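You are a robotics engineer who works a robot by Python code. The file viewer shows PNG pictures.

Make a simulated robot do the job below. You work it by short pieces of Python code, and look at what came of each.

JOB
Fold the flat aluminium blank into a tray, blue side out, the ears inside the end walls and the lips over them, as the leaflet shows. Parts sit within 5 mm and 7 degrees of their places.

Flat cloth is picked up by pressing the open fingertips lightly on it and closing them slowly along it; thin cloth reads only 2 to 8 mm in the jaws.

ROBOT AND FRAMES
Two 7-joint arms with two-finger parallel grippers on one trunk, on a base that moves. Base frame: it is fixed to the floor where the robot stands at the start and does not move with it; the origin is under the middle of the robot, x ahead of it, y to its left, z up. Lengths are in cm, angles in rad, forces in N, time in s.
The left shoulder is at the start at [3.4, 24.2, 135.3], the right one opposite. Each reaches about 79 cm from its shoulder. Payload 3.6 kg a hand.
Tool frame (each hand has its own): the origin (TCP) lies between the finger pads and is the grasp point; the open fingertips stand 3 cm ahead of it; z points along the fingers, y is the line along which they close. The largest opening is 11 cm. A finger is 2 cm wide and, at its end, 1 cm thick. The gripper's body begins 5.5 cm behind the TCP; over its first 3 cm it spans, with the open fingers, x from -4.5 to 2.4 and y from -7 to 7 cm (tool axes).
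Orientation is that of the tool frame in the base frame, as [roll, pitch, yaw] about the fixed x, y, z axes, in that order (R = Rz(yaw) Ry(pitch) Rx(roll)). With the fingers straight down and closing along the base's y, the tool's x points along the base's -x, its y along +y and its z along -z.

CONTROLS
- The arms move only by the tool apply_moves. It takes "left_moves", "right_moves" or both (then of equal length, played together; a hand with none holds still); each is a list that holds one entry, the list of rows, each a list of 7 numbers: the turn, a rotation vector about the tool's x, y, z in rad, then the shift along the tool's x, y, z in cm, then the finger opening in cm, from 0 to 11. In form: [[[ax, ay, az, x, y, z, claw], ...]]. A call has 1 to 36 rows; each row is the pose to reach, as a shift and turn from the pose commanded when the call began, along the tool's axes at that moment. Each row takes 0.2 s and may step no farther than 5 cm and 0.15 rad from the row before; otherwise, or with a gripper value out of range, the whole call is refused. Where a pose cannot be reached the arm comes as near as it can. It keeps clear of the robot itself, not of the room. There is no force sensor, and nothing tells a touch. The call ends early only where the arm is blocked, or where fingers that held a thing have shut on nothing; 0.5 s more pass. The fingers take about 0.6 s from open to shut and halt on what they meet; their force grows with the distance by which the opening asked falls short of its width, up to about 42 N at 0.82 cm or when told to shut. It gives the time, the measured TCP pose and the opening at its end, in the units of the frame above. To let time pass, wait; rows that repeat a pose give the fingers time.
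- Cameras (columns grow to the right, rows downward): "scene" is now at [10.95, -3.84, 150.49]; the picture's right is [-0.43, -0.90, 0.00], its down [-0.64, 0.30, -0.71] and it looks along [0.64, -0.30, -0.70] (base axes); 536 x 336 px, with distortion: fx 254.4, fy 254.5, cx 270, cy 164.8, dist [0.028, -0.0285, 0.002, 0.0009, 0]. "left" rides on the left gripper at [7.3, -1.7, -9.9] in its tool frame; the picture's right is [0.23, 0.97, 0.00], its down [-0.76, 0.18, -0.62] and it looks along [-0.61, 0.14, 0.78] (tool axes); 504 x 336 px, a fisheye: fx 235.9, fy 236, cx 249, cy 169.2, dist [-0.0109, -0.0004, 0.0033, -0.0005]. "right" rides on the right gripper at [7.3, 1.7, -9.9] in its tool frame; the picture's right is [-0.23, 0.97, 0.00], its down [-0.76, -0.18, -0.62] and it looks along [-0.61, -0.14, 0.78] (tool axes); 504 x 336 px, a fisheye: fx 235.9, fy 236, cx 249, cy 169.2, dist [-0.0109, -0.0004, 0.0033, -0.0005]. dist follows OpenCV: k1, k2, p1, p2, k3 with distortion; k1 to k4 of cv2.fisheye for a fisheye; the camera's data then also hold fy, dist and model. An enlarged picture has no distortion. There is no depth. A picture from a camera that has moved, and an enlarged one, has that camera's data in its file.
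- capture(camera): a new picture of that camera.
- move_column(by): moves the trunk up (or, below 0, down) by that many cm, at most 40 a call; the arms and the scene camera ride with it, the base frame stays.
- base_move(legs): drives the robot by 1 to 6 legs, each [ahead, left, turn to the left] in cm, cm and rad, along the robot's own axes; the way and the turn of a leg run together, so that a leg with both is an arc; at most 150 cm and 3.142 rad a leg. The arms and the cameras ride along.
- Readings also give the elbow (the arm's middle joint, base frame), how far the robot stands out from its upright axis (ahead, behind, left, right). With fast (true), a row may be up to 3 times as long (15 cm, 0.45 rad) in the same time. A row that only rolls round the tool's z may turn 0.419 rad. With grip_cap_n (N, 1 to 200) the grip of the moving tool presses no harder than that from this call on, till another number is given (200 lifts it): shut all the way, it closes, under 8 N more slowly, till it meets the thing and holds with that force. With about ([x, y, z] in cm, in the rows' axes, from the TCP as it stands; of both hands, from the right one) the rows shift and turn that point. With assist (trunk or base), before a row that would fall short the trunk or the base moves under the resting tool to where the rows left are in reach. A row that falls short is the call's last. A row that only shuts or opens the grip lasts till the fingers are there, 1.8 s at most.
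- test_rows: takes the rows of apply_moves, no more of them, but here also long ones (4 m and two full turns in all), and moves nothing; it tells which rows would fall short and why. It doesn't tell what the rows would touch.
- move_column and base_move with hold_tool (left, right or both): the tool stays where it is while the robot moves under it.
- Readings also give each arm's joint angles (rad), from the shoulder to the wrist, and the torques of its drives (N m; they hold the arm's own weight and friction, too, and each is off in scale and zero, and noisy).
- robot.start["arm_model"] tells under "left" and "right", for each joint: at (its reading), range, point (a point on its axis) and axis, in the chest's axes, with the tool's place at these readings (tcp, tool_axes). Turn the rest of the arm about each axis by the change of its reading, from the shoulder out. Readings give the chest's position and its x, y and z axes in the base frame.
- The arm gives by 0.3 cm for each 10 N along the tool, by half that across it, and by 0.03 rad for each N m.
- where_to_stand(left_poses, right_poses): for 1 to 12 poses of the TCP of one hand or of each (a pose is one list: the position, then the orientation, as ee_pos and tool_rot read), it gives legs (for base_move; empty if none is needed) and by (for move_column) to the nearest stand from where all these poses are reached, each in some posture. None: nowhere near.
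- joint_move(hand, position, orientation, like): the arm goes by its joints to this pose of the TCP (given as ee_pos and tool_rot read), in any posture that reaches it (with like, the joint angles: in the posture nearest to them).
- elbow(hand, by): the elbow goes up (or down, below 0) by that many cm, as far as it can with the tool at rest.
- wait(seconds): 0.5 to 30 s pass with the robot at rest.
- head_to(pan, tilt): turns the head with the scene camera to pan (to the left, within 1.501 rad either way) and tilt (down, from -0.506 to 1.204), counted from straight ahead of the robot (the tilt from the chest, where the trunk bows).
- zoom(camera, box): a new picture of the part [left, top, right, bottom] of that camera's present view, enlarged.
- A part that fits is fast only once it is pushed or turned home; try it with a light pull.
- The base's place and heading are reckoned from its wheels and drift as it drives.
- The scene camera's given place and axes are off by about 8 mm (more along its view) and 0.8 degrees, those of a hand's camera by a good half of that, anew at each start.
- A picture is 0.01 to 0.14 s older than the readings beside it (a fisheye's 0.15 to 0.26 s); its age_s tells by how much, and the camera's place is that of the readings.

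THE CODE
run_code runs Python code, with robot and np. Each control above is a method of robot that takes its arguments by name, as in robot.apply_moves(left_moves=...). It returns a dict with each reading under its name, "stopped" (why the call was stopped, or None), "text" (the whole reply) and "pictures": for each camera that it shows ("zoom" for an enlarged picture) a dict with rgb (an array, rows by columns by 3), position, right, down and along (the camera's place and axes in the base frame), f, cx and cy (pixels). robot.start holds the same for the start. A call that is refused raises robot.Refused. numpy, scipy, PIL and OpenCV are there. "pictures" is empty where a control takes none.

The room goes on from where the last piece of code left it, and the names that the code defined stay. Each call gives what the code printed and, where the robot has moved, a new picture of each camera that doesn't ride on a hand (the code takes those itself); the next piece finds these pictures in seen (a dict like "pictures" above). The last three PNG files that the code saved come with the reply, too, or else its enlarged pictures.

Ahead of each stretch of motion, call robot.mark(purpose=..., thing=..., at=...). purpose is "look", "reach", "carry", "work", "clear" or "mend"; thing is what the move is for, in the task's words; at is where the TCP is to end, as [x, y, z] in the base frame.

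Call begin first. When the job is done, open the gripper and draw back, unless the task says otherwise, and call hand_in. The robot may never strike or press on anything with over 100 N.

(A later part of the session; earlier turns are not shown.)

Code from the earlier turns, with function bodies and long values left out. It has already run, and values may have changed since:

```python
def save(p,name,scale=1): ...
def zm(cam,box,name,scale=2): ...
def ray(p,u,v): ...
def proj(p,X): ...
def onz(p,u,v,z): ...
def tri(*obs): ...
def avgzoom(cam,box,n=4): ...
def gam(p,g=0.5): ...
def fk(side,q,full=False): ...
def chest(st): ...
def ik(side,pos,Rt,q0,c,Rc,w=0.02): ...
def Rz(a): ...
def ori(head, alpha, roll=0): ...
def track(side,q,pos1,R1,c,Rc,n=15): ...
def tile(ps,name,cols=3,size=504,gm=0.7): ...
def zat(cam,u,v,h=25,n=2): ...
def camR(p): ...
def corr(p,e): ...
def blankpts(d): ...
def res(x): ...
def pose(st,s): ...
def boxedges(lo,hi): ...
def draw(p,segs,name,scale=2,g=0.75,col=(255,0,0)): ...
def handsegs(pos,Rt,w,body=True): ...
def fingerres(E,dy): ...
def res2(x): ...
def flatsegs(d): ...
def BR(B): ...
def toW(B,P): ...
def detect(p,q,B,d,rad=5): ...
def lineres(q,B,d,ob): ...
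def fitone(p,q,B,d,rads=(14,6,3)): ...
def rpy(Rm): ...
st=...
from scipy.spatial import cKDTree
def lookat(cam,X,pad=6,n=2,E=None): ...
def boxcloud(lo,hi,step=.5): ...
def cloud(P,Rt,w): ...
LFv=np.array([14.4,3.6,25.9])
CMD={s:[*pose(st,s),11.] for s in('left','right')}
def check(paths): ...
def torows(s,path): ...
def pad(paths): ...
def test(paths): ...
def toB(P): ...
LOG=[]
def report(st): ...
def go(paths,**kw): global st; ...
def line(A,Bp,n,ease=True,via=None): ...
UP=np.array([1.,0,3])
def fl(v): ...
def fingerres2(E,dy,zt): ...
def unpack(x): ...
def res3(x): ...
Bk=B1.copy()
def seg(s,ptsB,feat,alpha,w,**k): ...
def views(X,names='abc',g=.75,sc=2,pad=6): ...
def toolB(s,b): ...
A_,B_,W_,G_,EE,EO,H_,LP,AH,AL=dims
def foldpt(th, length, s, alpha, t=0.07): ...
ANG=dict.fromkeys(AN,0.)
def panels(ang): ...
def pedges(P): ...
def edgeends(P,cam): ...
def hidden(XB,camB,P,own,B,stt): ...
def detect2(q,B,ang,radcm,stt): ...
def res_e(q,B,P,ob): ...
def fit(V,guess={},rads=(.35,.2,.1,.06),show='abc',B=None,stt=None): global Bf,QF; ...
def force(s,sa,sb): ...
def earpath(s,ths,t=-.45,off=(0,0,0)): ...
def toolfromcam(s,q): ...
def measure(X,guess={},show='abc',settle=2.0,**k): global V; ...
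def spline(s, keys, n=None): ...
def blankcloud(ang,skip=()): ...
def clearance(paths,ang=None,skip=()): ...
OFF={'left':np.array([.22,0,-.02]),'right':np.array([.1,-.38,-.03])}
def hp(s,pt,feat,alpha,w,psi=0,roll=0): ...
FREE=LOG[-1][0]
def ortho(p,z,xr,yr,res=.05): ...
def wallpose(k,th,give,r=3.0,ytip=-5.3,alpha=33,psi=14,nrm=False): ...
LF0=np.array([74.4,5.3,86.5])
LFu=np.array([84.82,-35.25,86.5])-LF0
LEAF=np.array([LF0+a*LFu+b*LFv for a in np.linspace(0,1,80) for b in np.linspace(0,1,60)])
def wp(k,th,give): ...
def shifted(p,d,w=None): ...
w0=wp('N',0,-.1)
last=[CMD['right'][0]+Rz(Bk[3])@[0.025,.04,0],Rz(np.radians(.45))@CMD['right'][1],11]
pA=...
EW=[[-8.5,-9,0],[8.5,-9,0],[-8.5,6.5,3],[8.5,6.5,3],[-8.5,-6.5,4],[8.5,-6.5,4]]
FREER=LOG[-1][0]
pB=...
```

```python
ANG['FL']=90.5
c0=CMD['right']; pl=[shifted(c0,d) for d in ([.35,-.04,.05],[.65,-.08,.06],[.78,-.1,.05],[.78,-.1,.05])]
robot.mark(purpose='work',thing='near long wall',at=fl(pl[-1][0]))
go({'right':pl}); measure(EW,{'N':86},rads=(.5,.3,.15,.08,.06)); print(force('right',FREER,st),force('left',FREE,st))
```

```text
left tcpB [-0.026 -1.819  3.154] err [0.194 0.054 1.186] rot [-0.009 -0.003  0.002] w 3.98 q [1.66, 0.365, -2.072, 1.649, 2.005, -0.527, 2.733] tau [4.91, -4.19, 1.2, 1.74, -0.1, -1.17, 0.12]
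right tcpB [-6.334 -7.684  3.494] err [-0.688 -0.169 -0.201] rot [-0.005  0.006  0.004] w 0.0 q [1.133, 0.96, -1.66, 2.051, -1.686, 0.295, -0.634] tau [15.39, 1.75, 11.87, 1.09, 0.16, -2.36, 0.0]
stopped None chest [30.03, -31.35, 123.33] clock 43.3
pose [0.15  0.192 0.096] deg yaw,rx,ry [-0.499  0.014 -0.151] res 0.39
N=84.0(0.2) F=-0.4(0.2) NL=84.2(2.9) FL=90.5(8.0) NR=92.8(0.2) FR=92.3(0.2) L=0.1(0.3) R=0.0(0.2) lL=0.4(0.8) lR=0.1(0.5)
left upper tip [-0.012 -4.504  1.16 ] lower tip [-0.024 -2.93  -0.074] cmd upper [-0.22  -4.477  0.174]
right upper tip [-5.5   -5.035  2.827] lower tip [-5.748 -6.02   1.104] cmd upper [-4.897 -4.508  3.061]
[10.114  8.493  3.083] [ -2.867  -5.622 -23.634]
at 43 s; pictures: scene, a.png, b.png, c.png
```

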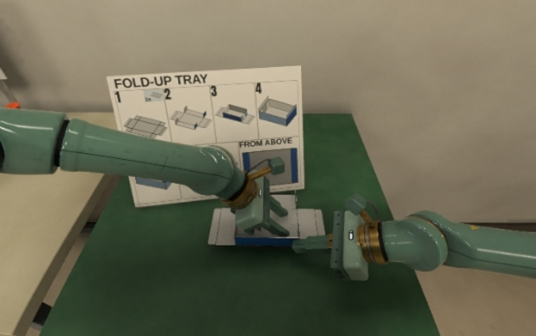

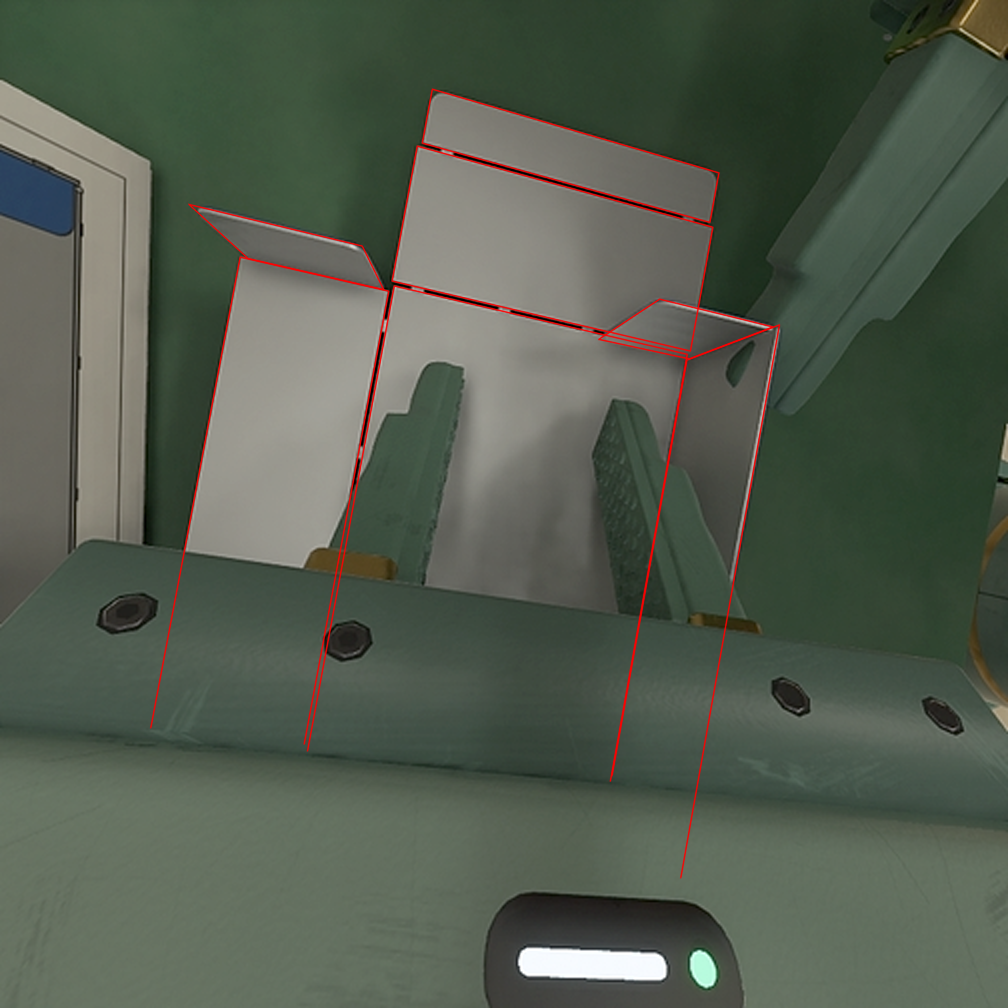

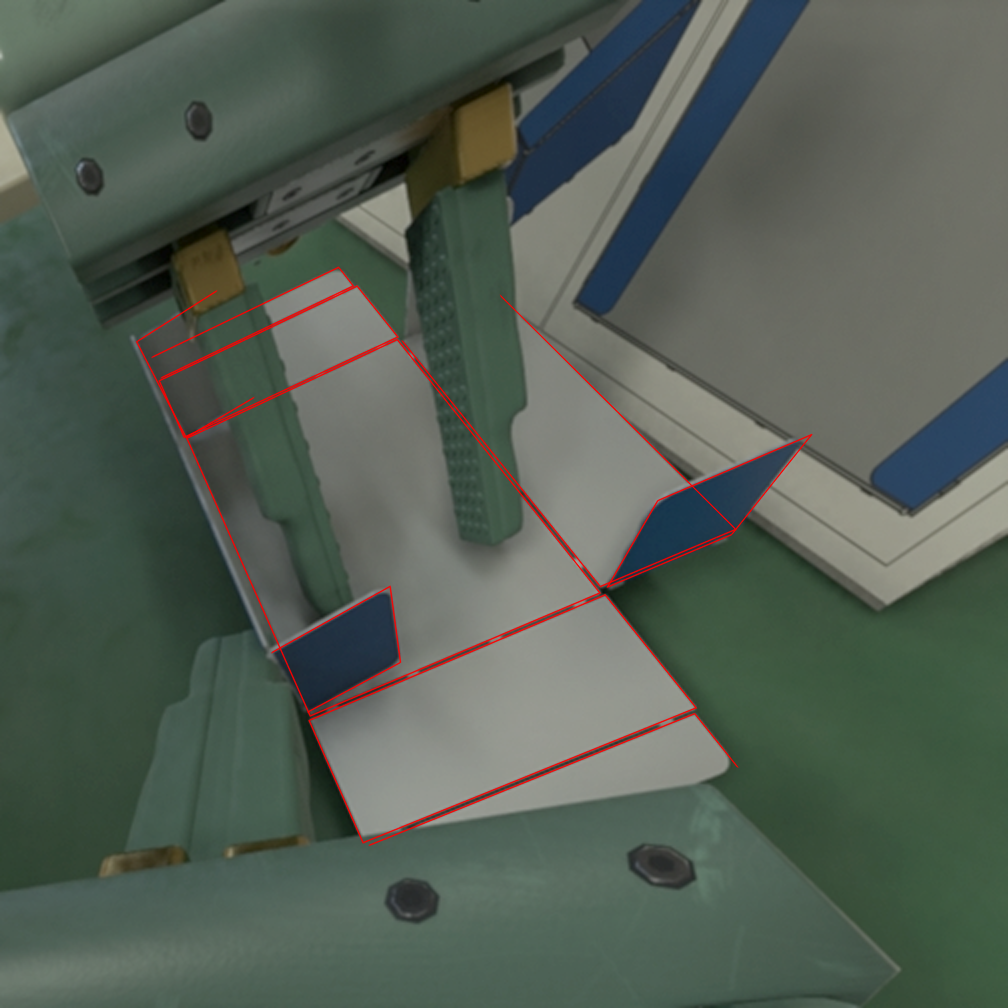

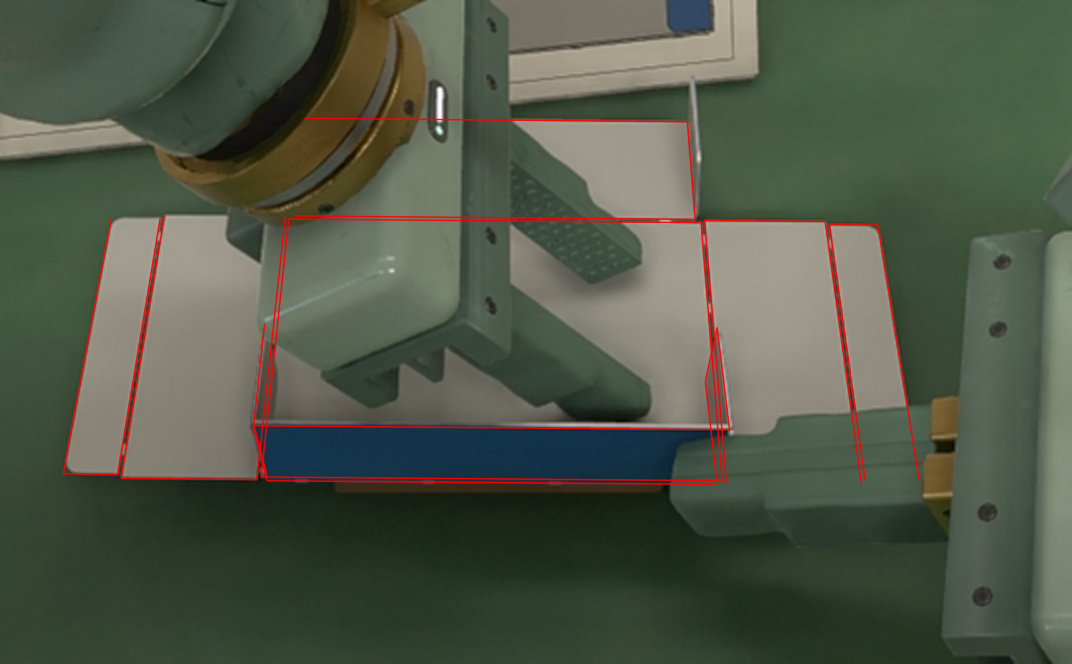

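```python
ANG['NL']=89.5
c0=CMD['right']; pl=[shifted(c0,d) for d in ([.3,-.03,-.02],[.3,-.03,-.02])]
robot.mark(purpose='work',thing='near long wall',at=fl(pl[-1][0]))
go({'right':pl}); measure(EW,{'N':89},rads=(.3,.15,.08,.06),show='a'); print(force('right',FREER,st),force('left',FREE,st))
```

```text
left tcpB [ 0.003 -1.823  3.154] err [0.223 0.051 1.186] rot [-0.008 -0.003  0.004] w 3.98 q [1.66, 0.365, -2.072, 1.651, 2.004, -0.524, 2.737] tau [4.82, -4.05, 0.75, 1.94, -0.14, -1.21, 0.06]
right tcpB [-5.983 -7.791  3.474] err [-0.637 -0.247 -0.201] rot [-0.005  0.007  0.006] w 0.0 q [1.133, 0.956, -1.655, 2.039, -1.644, 0.302, -0.675] tau [15.79, 2.24, 12.46, 0.73, 0.13, -2.34, 0.0]
stopped None chest [30.04, -31.33, 123.33] clock 43.9
pose [0.154 0.186 0.07 ] deg yaw,rx,ry [-0.292  0.06  -0.017] res 0.32
N=89.1(0.2) F=-0.3(0.2) NL=91.1(3.8) FL=90.5(8.0) NR=92.8(0.2) FR=92.2(0.2) L=-0.2(0.3) R=-0.1(0.2) lL=0.5(0.8) lR=0.3(0.5)
left upper tip [ 0.002 -4.507  1.134] lower tip [-0.008 -2.935 -0.104] cmd upper [-0.22  -4.477  0.174]
right upper tip [-5.238 -5.009  2.797] lower tip [-5.484 -5.992  1.072] cmd upper [-4.597 -4.538  3.041]
[10.087  6.589  4.038] [ -2.912  -5.668 -24.262]
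at 44 s; pictures: scene, a.png
```

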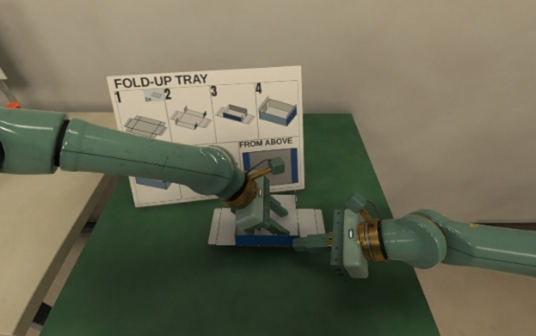

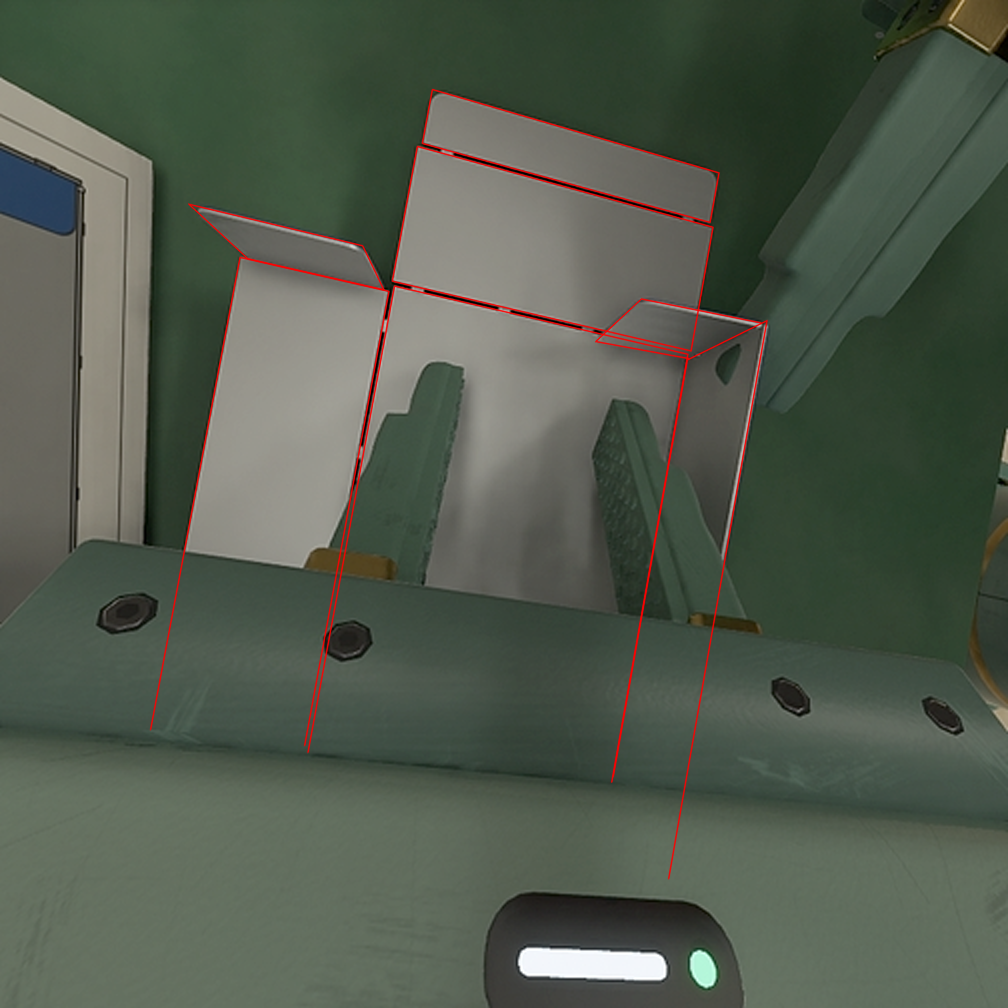

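```python
OFF['right']=np.array([0,-.45,-.03]); w0=wp('F',0,-.1); c0=CMD['right']
pA=spline('right',[(2,shifted(c0,[-1.6,-.7,0])),(4,hp('right',[-5.6,-7.9,3],UP,30,0,psi=-12)),(9,hp('right',[7.4,-8.3,2.7],UP,30,0,psi=3)),(12,shifted(w0,[.1,-1.6,.35])),(14,w0)])
pB=[wp('F',t,g) for t,g in ((2,.1),(9,.3),(18,.4),(28,.45),(38,.5),(48,.55),(58,.6),(67,.7),(75,.75),(81,.8),(84,.8),(84,.8))]
test({'right':pA+pB}); clearance({'right':pA})
```

```text
{'hands': 2.14, 'right table': 0.63, 'right leaflet': 2.28}
every row is in reach
right to blank [0.4 0.8 0.9 1.4 1.2 1.2 1.2 1.1 1.6 1.3 0.8 0.5 0.4 0.1]
at 44 s; pictures: scene
```

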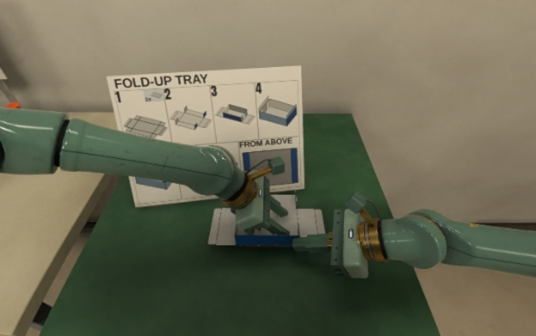

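```python
pA=spline('right',[(2,shifted(c0,[-1.7,-.9,0])),(4,hp('right',[-6.0,-8.0,3.1],UP,30,0,psi=-12)),(10,hp('right',[7.6,-8.5,2.9],UP,30,0,psi=3)),(13,shifted(w0,[.1,-1.7,.3])),(15,w0)])
robot.mark(purpose='reach',thing='far long wall',at=fl(pA[-1][0]))
go({'right':pA}); FREER=LOG[-1][0]; measure(EW)
```

```text
left tcpB [-0.011 -1.861  3.144] err [0.209 0.012 1.176] rot [-0.013 -0.002  0.005] w 3.98 q [1.663, 0.365, -2.075, 1.655, 1.998, -0.518, 2.744] tau [5.19, -2.77, 0.62, 0.64, -0.28, -1.43, 0.01]
right tcpB [ 8.423 -8.312 -0.066] err [ 0.026 -0.174  0.045] rot [ 0.001 -0.006 -0.004] w 0.0 q [1.141, 0.508, -1.415, 1.038, -1.098, 1.182, -1.981] tau [17.05, 1.27, 7.11, 1.68, 1.06, 0.47, 0.02]
stopped None chest [29.99, -31.25, 123.34] clock 47.3
pose [0.133 0.188 0.042] deg yaw,rx,ry [-0.117  0.022 -0.18 ] res 0.39
N=90.3(0.1) F=-0.1(0.2) NL=87.8(5.8) FL=89.6(0.6) NR=92.1(0.2) FR=91.7(0.2) L=0.4(0.2) R=-0.2(0.2) lL=0.0(0.7) lR=0.0(0.5)
left upper tip [-0.013 -4.5    1.184] lower tip [-0.022 -2.926 -0.049] cmd upper [-0.22  -4.477  0.174]
right upper tip [ 8.107 -5.589 -0.649] lower tip [ 8.208 -6.581 -2.383] cmd upper [ 8.127 -5.052 -0.745]
at 47 s; pictures: scene, a.png, b.png, c.png
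```

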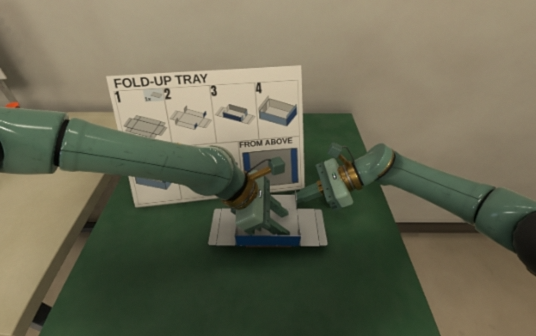

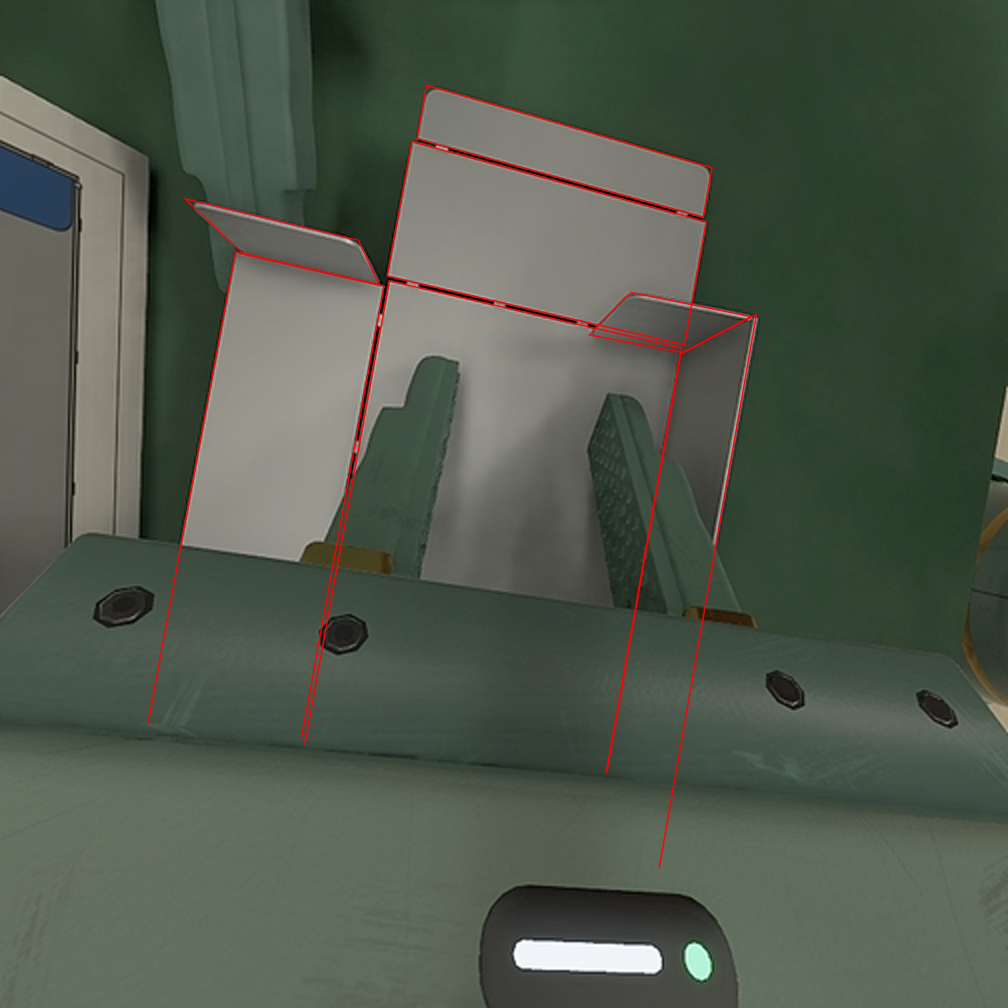

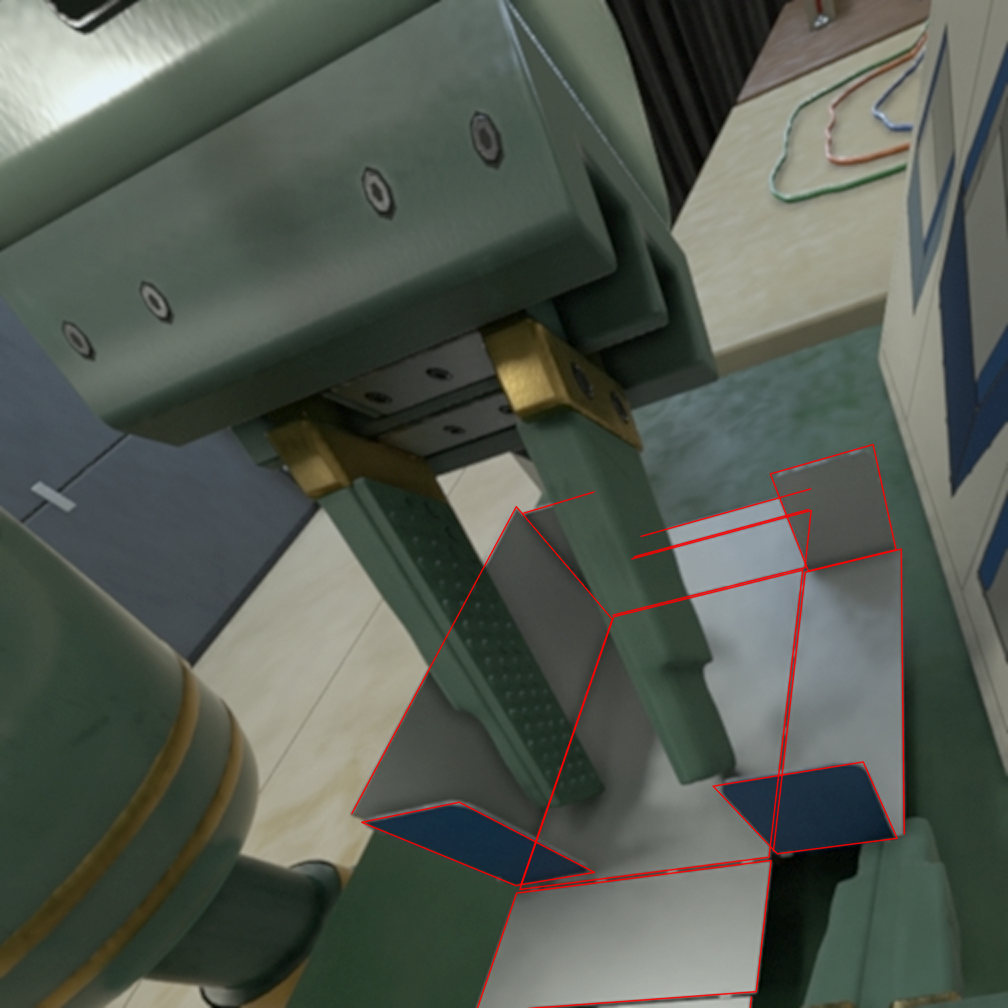

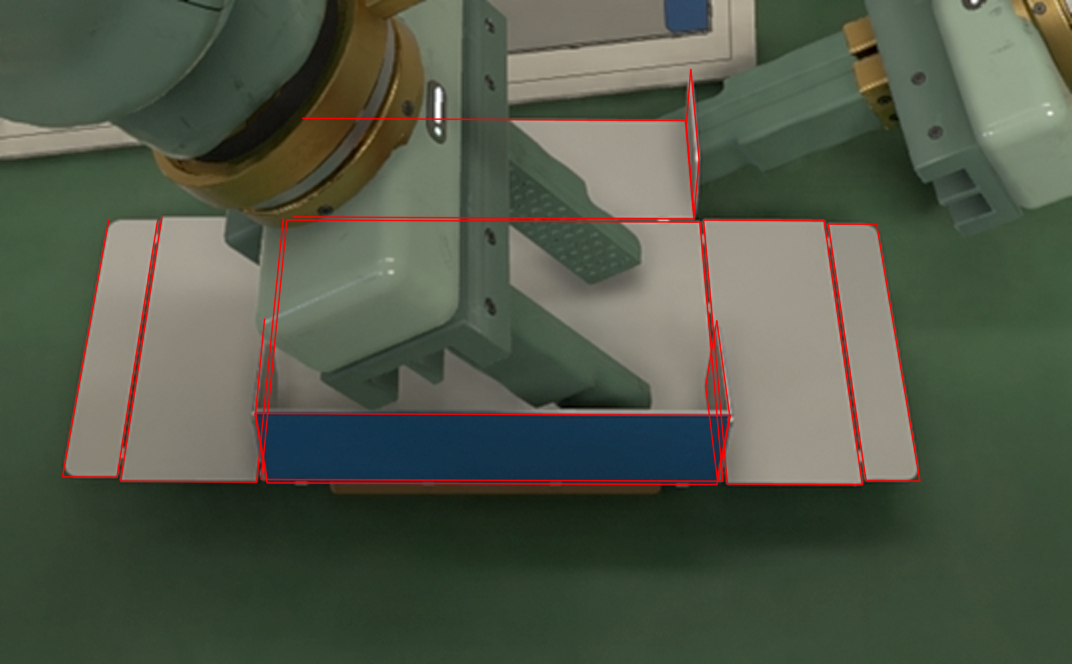

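```python
OFF['right']=np.array([0,-.53,.03]); ANG['NL']=89.5
pB=[wp('F',t,g) for t,g in ((2,.1),(9,.3),(18,.4),(28,.45),(38,.5),(48,.55),(58,.6),(67,.7),(75,.75),(81,.8),(85,.8),(85,.8))]
robot.mark(purpose='work',thing='far long wall',at=fl(pB[-1][0]))
go({'right':pB}); measure(EW,{'F':83},rads=(.6,.35,.2,.1,.06)); print(force('right',FREER,st),force('left',FREE,st))
```

```text
left tcpB [-0.03  -1.849  3.144] err [0.19  0.024 1.176] rot [-0.013 -0.     0.004] w 3.99 q [1.663, 0.368, -2.075, 1.66, 1.998, -0.518, 2.742] tau [4.44, -1.81, 0.02, -1.5, -0.49, -1.6, -0.04]
right tcpB [ 6.163 -7.719  3.434] err [ 0.392 -0.355 -0.199] rot [-0.008 -0.011 -0.013] w 0.0 q [1.213, 0.548, -1.452, 1.159, -1.143, 1.285, -1.984] tau [15.84, -2.02, 7.78, 5.25, 2.42, 2.3, 0.0]
stopped None chest [30.16, -31.31, 123.26] clock 50.1
pose [0.092 0.16  0.107] deg yaw,rx,ry [ 0.171  0.266 -0.183] res 0.39
N=90.1(0.1) F=85.2(0.1) NL=90.7(1.1) FL=96.3(1.4) NR=92.6(0.2) FR=92.6(0.2) L=-1.2(0.4) R=-0.0(0.2) lL=1.6(1.3) lR=0.1(0.5)
left upper tip [-0.045 -4.53   1.131] lower tip [-0.05  -2.96  -0.108] cmd upper [-0.22  -4.477  0.174]
right upper tip [ 5.445 -4.997  2.639] lower tip [ 5.682 -5.991  0.92 ] cmd upper [ 5.021 -4.358  2.999]
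[-8.249  2.861  5.519] [  1.566  -3.108 -26.915]
at 50 s; pictures: scene, a.png, b.png, c.png
```

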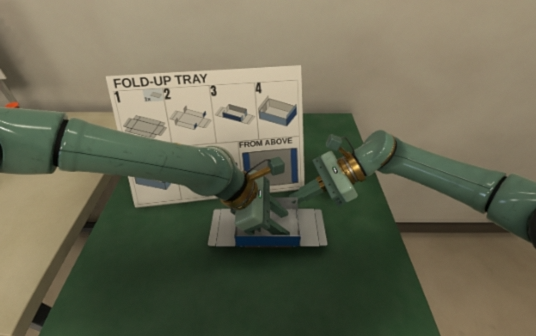

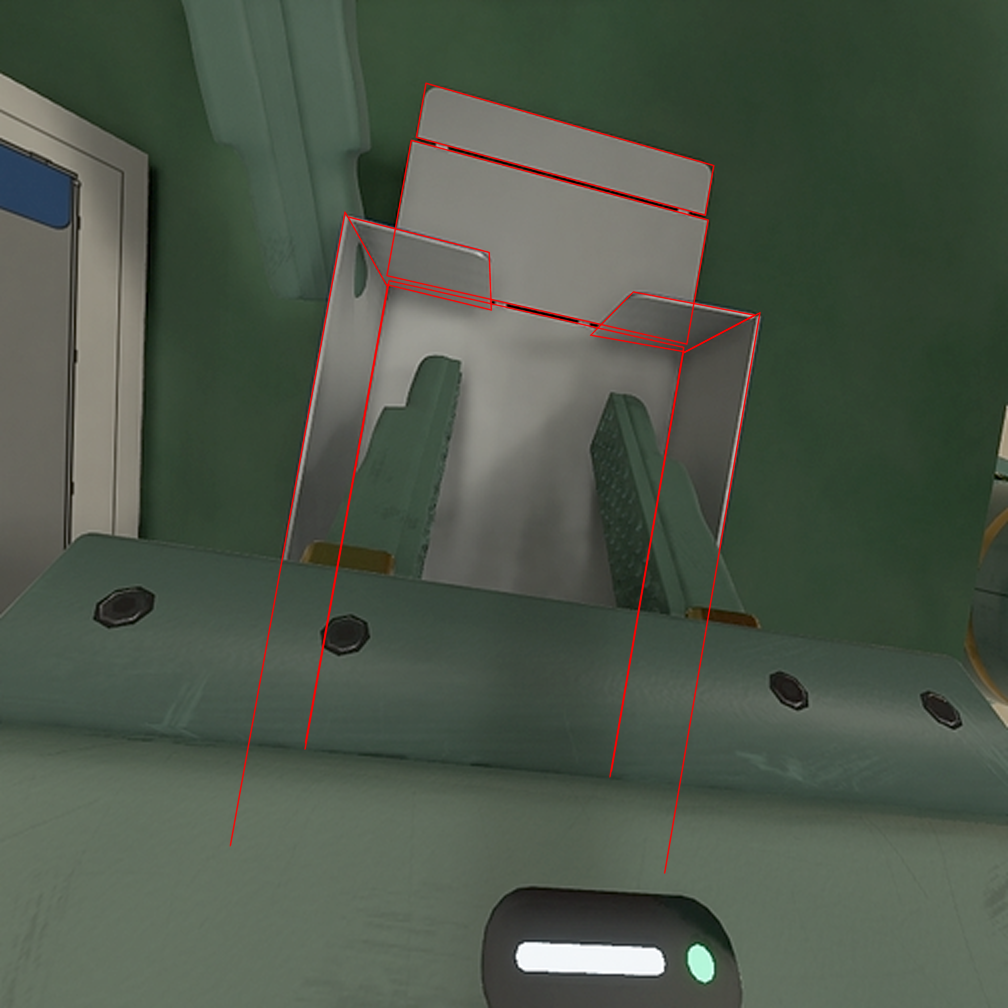

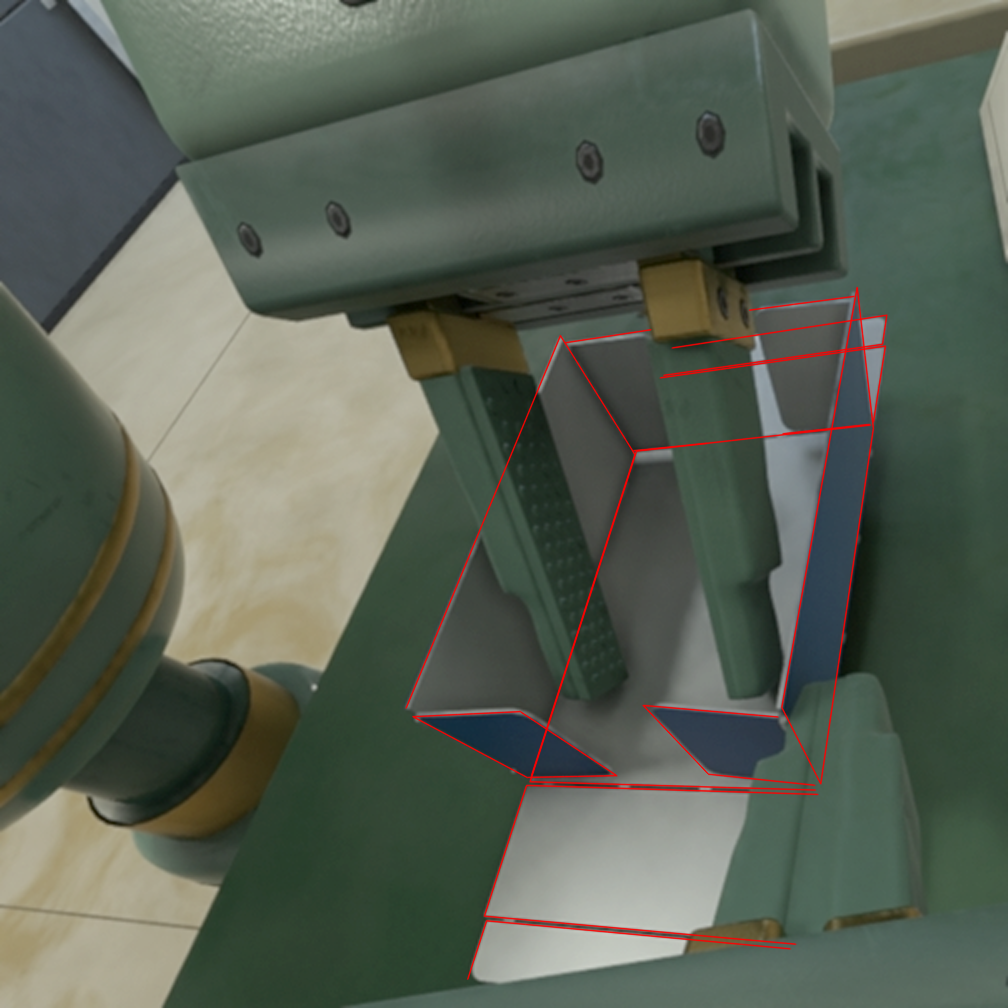

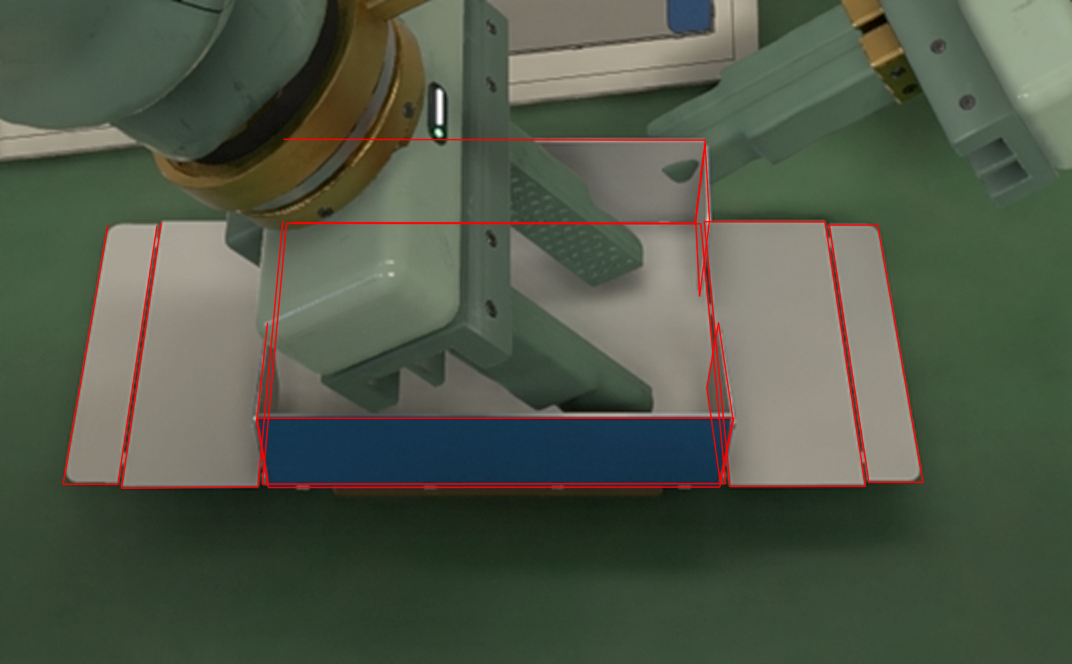

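```python
ANG.update(FL=90,NL=89.5,L=0,lL=0)
c0=CMD['right']; pl=[shifted(c0,d) for d in ([-.19,-.03,-.02],[-.19,-.03,-.02])]
robot.mark(purpose='work',thing='far long wall',at=fl(pl[-1][0]))
go({'right':pl}); measure(EW,{'F':88.5},rads=(.3,.15,.08,.06),show='')
def endp(s,th,give,w=4.5,alpha=30):
    sg=1 if s=='left' else -1; p=foldpt(th,H_+LP,np.interp(th,[10,50],[1.1,1.25]),alpha,.05-give)
    return hp(s,[0,sg*(B_+p[0]),p[1]],UP,alpha,w)
if 87.3<ANG['F']<91:
    OFF['right']=np.array([0,-.45,0]); c0=CMD['right']; w0=endp('right',0,-.12)
    pA=spline('right',[(2,shifted(c0,[1.5,-1.0,0])),(4,hp('right',[5.5,-8.4,3.1],UP,30,0,psi=11)),(8,hp('right',[.3,-13.3,2.6],UP,30,4.5,psi=1)),(11,shifted(w0,[0,-1.8,.25])),(13,w0)])
    print(check({'right':pA})); clearance({'right':pA})
```

```text
left tcpB [-0.049 -1.847  3.144] err [0.171 0.026 1.176] rot [-0.013 -0.     0.004] w 3.99 q [1.663, 0.368, -2.075, 1.66, 1.998, -0.518, 2.742] tau [4.97, -1.91, -0.23, -1.2, -0.56, -1.37, 0.04]
right tcpB [ 5.904 -7.792  3.354] err [ 0.323 -0.398 -0.259] rot [-0.007 -0.009 -0.012] w 0.0 q [1.211, 0.552, -1.45, 1.168, -1.143, 1.279, -1.979] tau [16.06, -3.24, 7.78, 5.36, 2.53, 2.42, 0.0]
stopped None chest [30.15, -31.33, 123.26] clock 50.5
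pose [0.082 0.193 0.136] deg yaw,rx,ry [ 0.203  0.253 -0.097] res 0.4
N=90.0(0.1) F=87.5(0.1) NL=90.5(1.1) FL=93.4(1.2) NR=92.5(0.2) FR=92.7(0.2) L=-0.7(0.4) R=0.0(0.2) lL=0.7(1.3) lR=0.1(0.5)
left upper tip [-0.048 -4.523  1.146] lower tip [-0.054 -2.954 -0.094] cmd upper [-0.22  -4.477  0.174]
right upper tip [ 5.338 -5.     2.662] lower tip [ 5.58  -5.99   0.941] cmd upper [ 4.831 -4.388  2.979]
{'hands': 2.81, 'right table': 0.6, 'right leaflet': 3.17}
right to blank [0.3 0.7 0.6 1.3 1.2 1.1 1.5 1.9 1.5 0.7 0.8 0.7 0.1]
at 51 s; pictures: scene, 397_zoom.png, 399_zoom.png, 400_zoom.png
```

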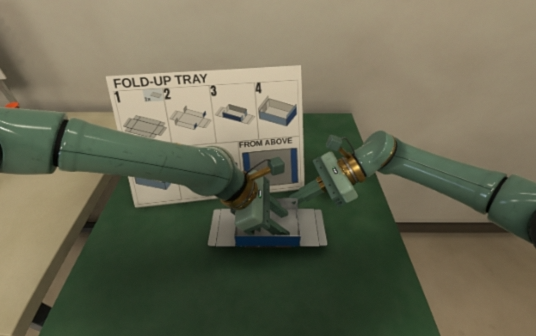

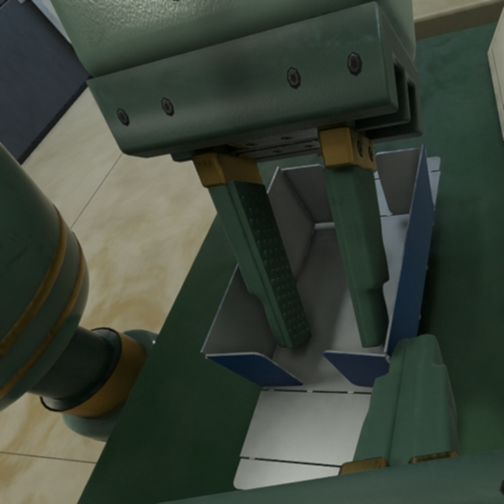

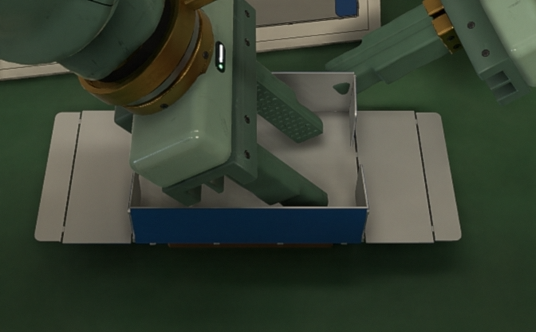

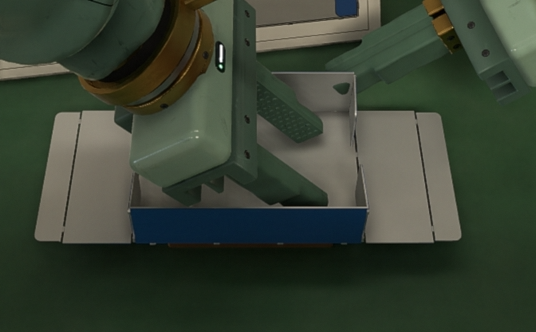

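```python
ANG.update(FL=90,NL=89.5,L=0,lL=0)
pA=spline('right',[(1,shifted(c0,[-.04,0,0])),(3,shifted(c0,[1.6,-1.0,0])),(5,hp('right',[5.9,-8.4,3.1],UP,30,0,psi=11)),(9,hp('right',[.3,-13.4,2.7],UP,30,4.5,psi=1)),(12,shifted(w0,[0,-1.9,.25])),(14,w0)])
robot.mark(purpose='reach',thing='right end wall',at=fl(pA[-1][0]))
EW2=[[-5,-12.5,0],[5,-12.5,0],[-5,6.5,4],[5,6.5,4],[-5,-6.5,6],[5,-6.5,6]]
go({'right':pA}); FREER=LOG[-1][0]; measure(EW2)
```

```text
left tcpB [-0.071 -1.865  3.144] err [0.149 0.008 1.176] rot [-0.015 -0.     0.004] w 3.99 q [1.66, 0.367, -2.072, 1.655, 2.0, -0.52, 2.737] tau [4.89, -2.15, -0.09, -0.36, -0.42, -1.6, 0.01]
right tcpB [ -0.058 -13.995  -0.056] err [-0.058 -0.055  0.08 ] rot [-0.006 -0.008 -0.005] w 4.47 q [1.014, 0.88, -1.417, 1.56, -1.059, 0.895, -1.801] tau [13.73, 3.18, 8.01, 2.3, 0.96, 0.3, 0.0]
stopped None chest [30.18, -31.41, 123.35] clock 53.7
pose [0.016 0.203 0.083] deg yaw,rx,ry [0.163 0.202 0.109] res 0.37
N=89.9(0.1) F=89.9(0.1) NL=91.2(0.9) FL=94.2(3.7) NR=92.4(0.2) FR=91.7(0.2) L=-0.3(0.2) R=0.2(0.1) lL=0.4(0.5) lR=-0.6(0.3)
left upper tip [-0.041 -4.521  1.17 ] lower tip [-0.043 -2.952 -0.071] cmd upper [-0.22  -4.477  0.174]
right upper tip [ -0.087 -11.394  -0.663] lower tip [ -0.074 -12.401  -2.391] cmd upper [  0.    -10.841  -0.77 ]
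at 54 s; pictures: scene, a.png, b.png, c.png
```

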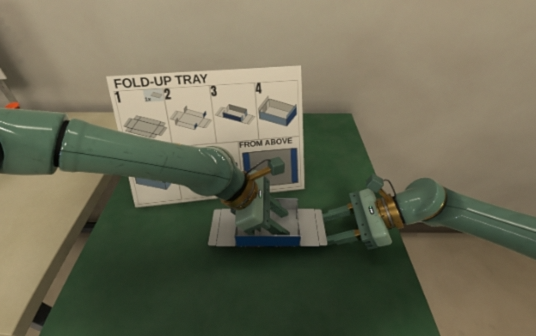

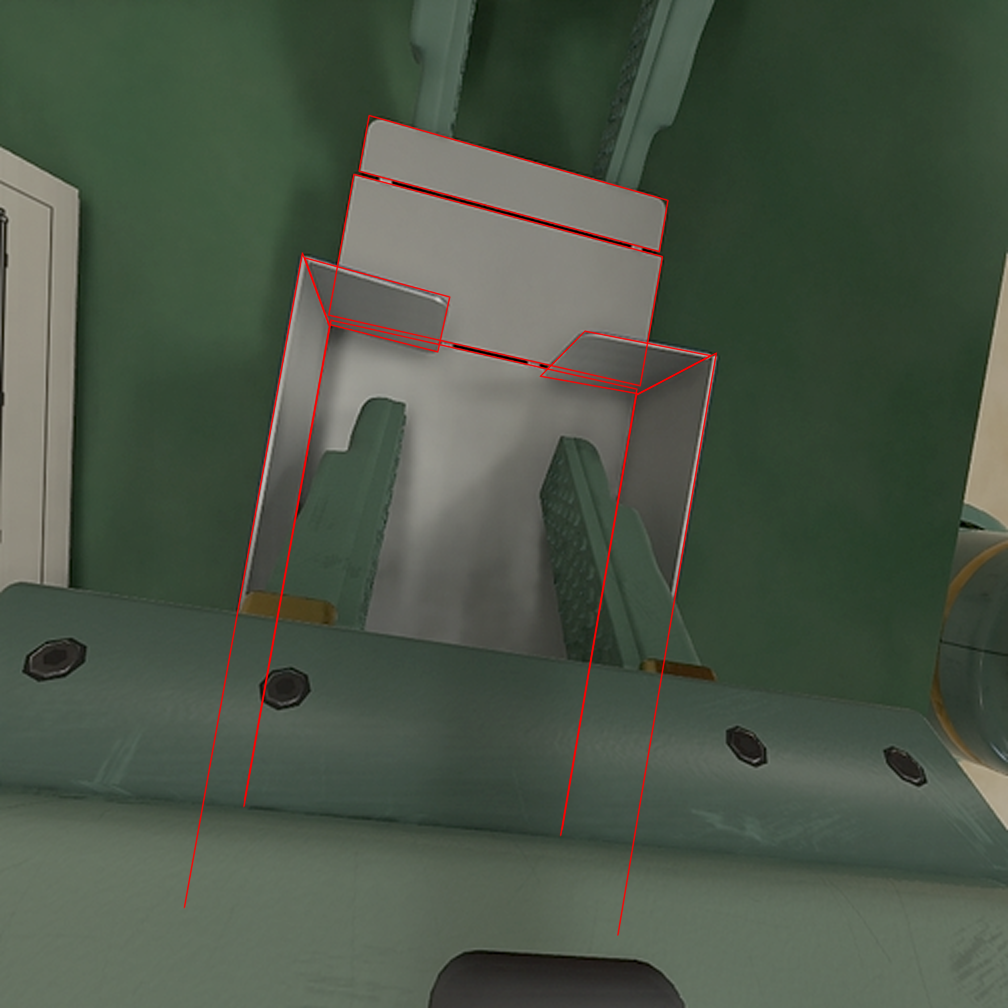

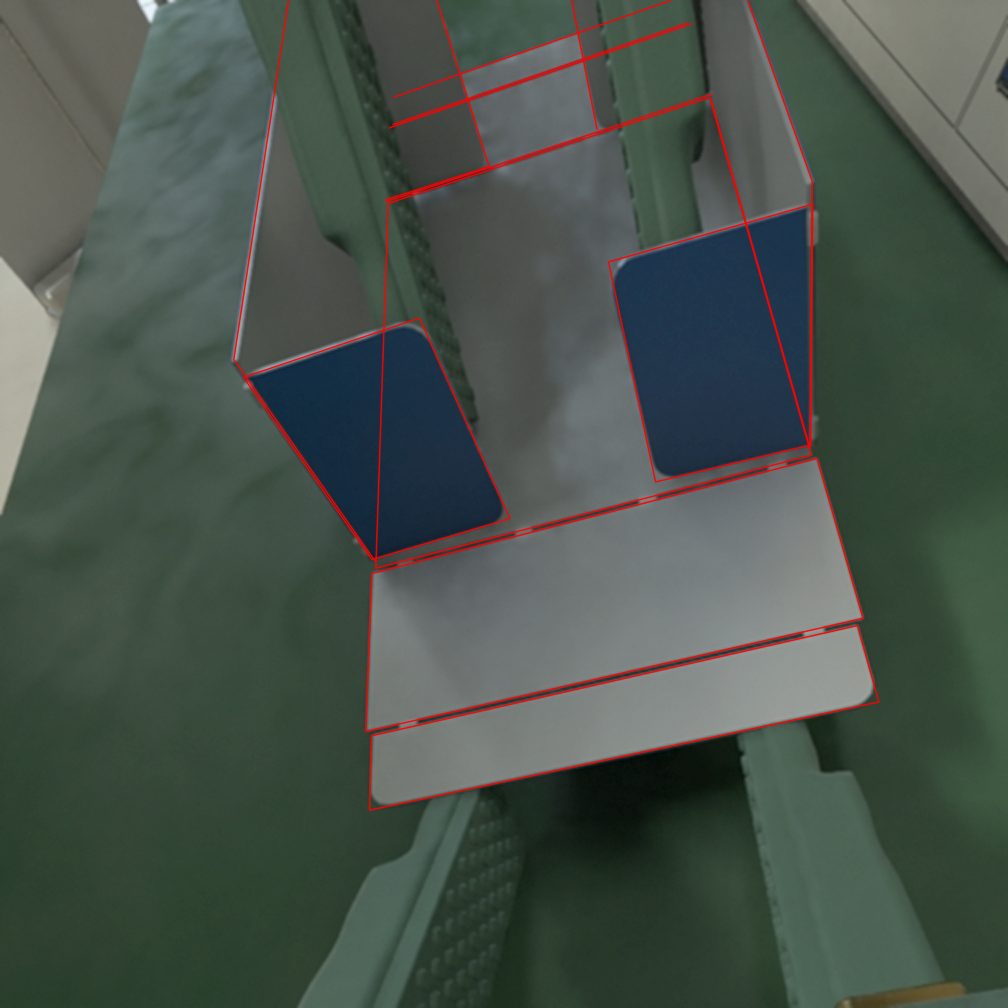

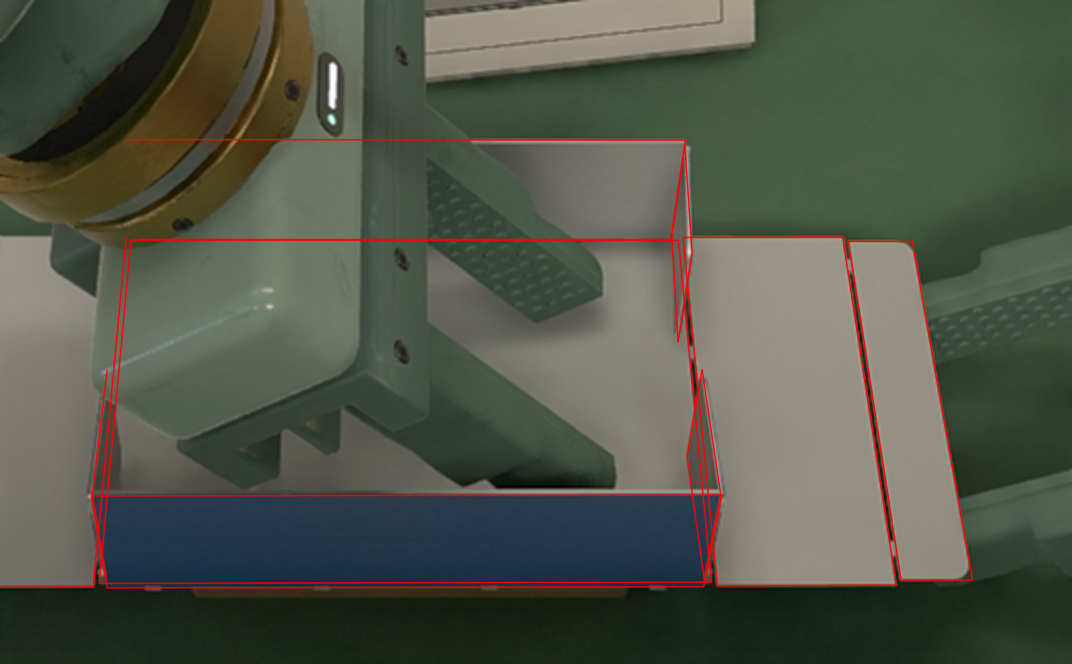

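```python
OFF['right']=np.array([-.05,-.5,.03]); ANG.update(FL=90,NL=90)
pB=[endp('right',t,g) for t,g in ((2,.1),(8,.2),(16,.25),(25,.25),(35,.25),(45,.25),(55,.22),(65,.2),(74,.18),(82,.18),(87,.18),(89,.18),(89,.18))]
print(check({'right':pB}))
robot.mark(purpose='work',thing='right end wall',at=fl(pB[-1][0]))
go({'right':pB}); measure(EW2,{'R':88},rads=(.5,.3,.15,.08,.06)); print(force('right',FREER,st),force('left',FREE,st))
```

```text
{'hands': 3.51, 'right table': 0.99, 'right leaflet': 9.54}
left tcpB [-0.051 -1.857  3.144] err [0.169 0.016 1.176] rot [-0.013 -0.001  0.006] w 3.99 q [1.66, 0.367, -2.073, 1.655, 2.0, -0.518, 2.74] tau [4.93, -2.09, 0.01, -0.08, -0.42, -1.54, -0.05]
right tcpB [-0.133 -9.511  4.814] err [-0.183 -0.318 -0.086] rot [-0.01  -0.009 -0.002] w 4.45 q [1.148, 0.855, -1.48, 1.707, -1.134, 0.791, -1.524] tau [15.81, -0.14, 10.16, 2.97, 1.48, -0.2, 0.12]
stopped None chest [30.16, -31.44, 123.36] clock 56.4
pose [-0.003  0.175  0.156] deg yaw,rx,ry [0.268 0.104 0.395] res 0.43
N=89.7(0.1) F=89.9(0.1) NL=91.2(0.6) FL=90.0(8.0) NR=93.0(0.3) FR=94.2(0.4) L=-0.3(0.2) R=91.4(0.1) lL=0.2(0.6) lR=-1.8(0.2)
left upper tip [-0.043 -4.498  1.153] lower tip [-0.048 -2.928 -0.086] cmd upper [-0.22  -4.477  0.174]
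right upper tip [-0.11  -6.689  4.067] lower tip [-0.094 -7.713  2.349] cmd upper [ 0.05  -6.096  4.266]
[2.741 5.816 2.313] [ -0.218  -2.882 -25.299]
at 56 s; pictures: scene, a.png, b.png, c.png
```

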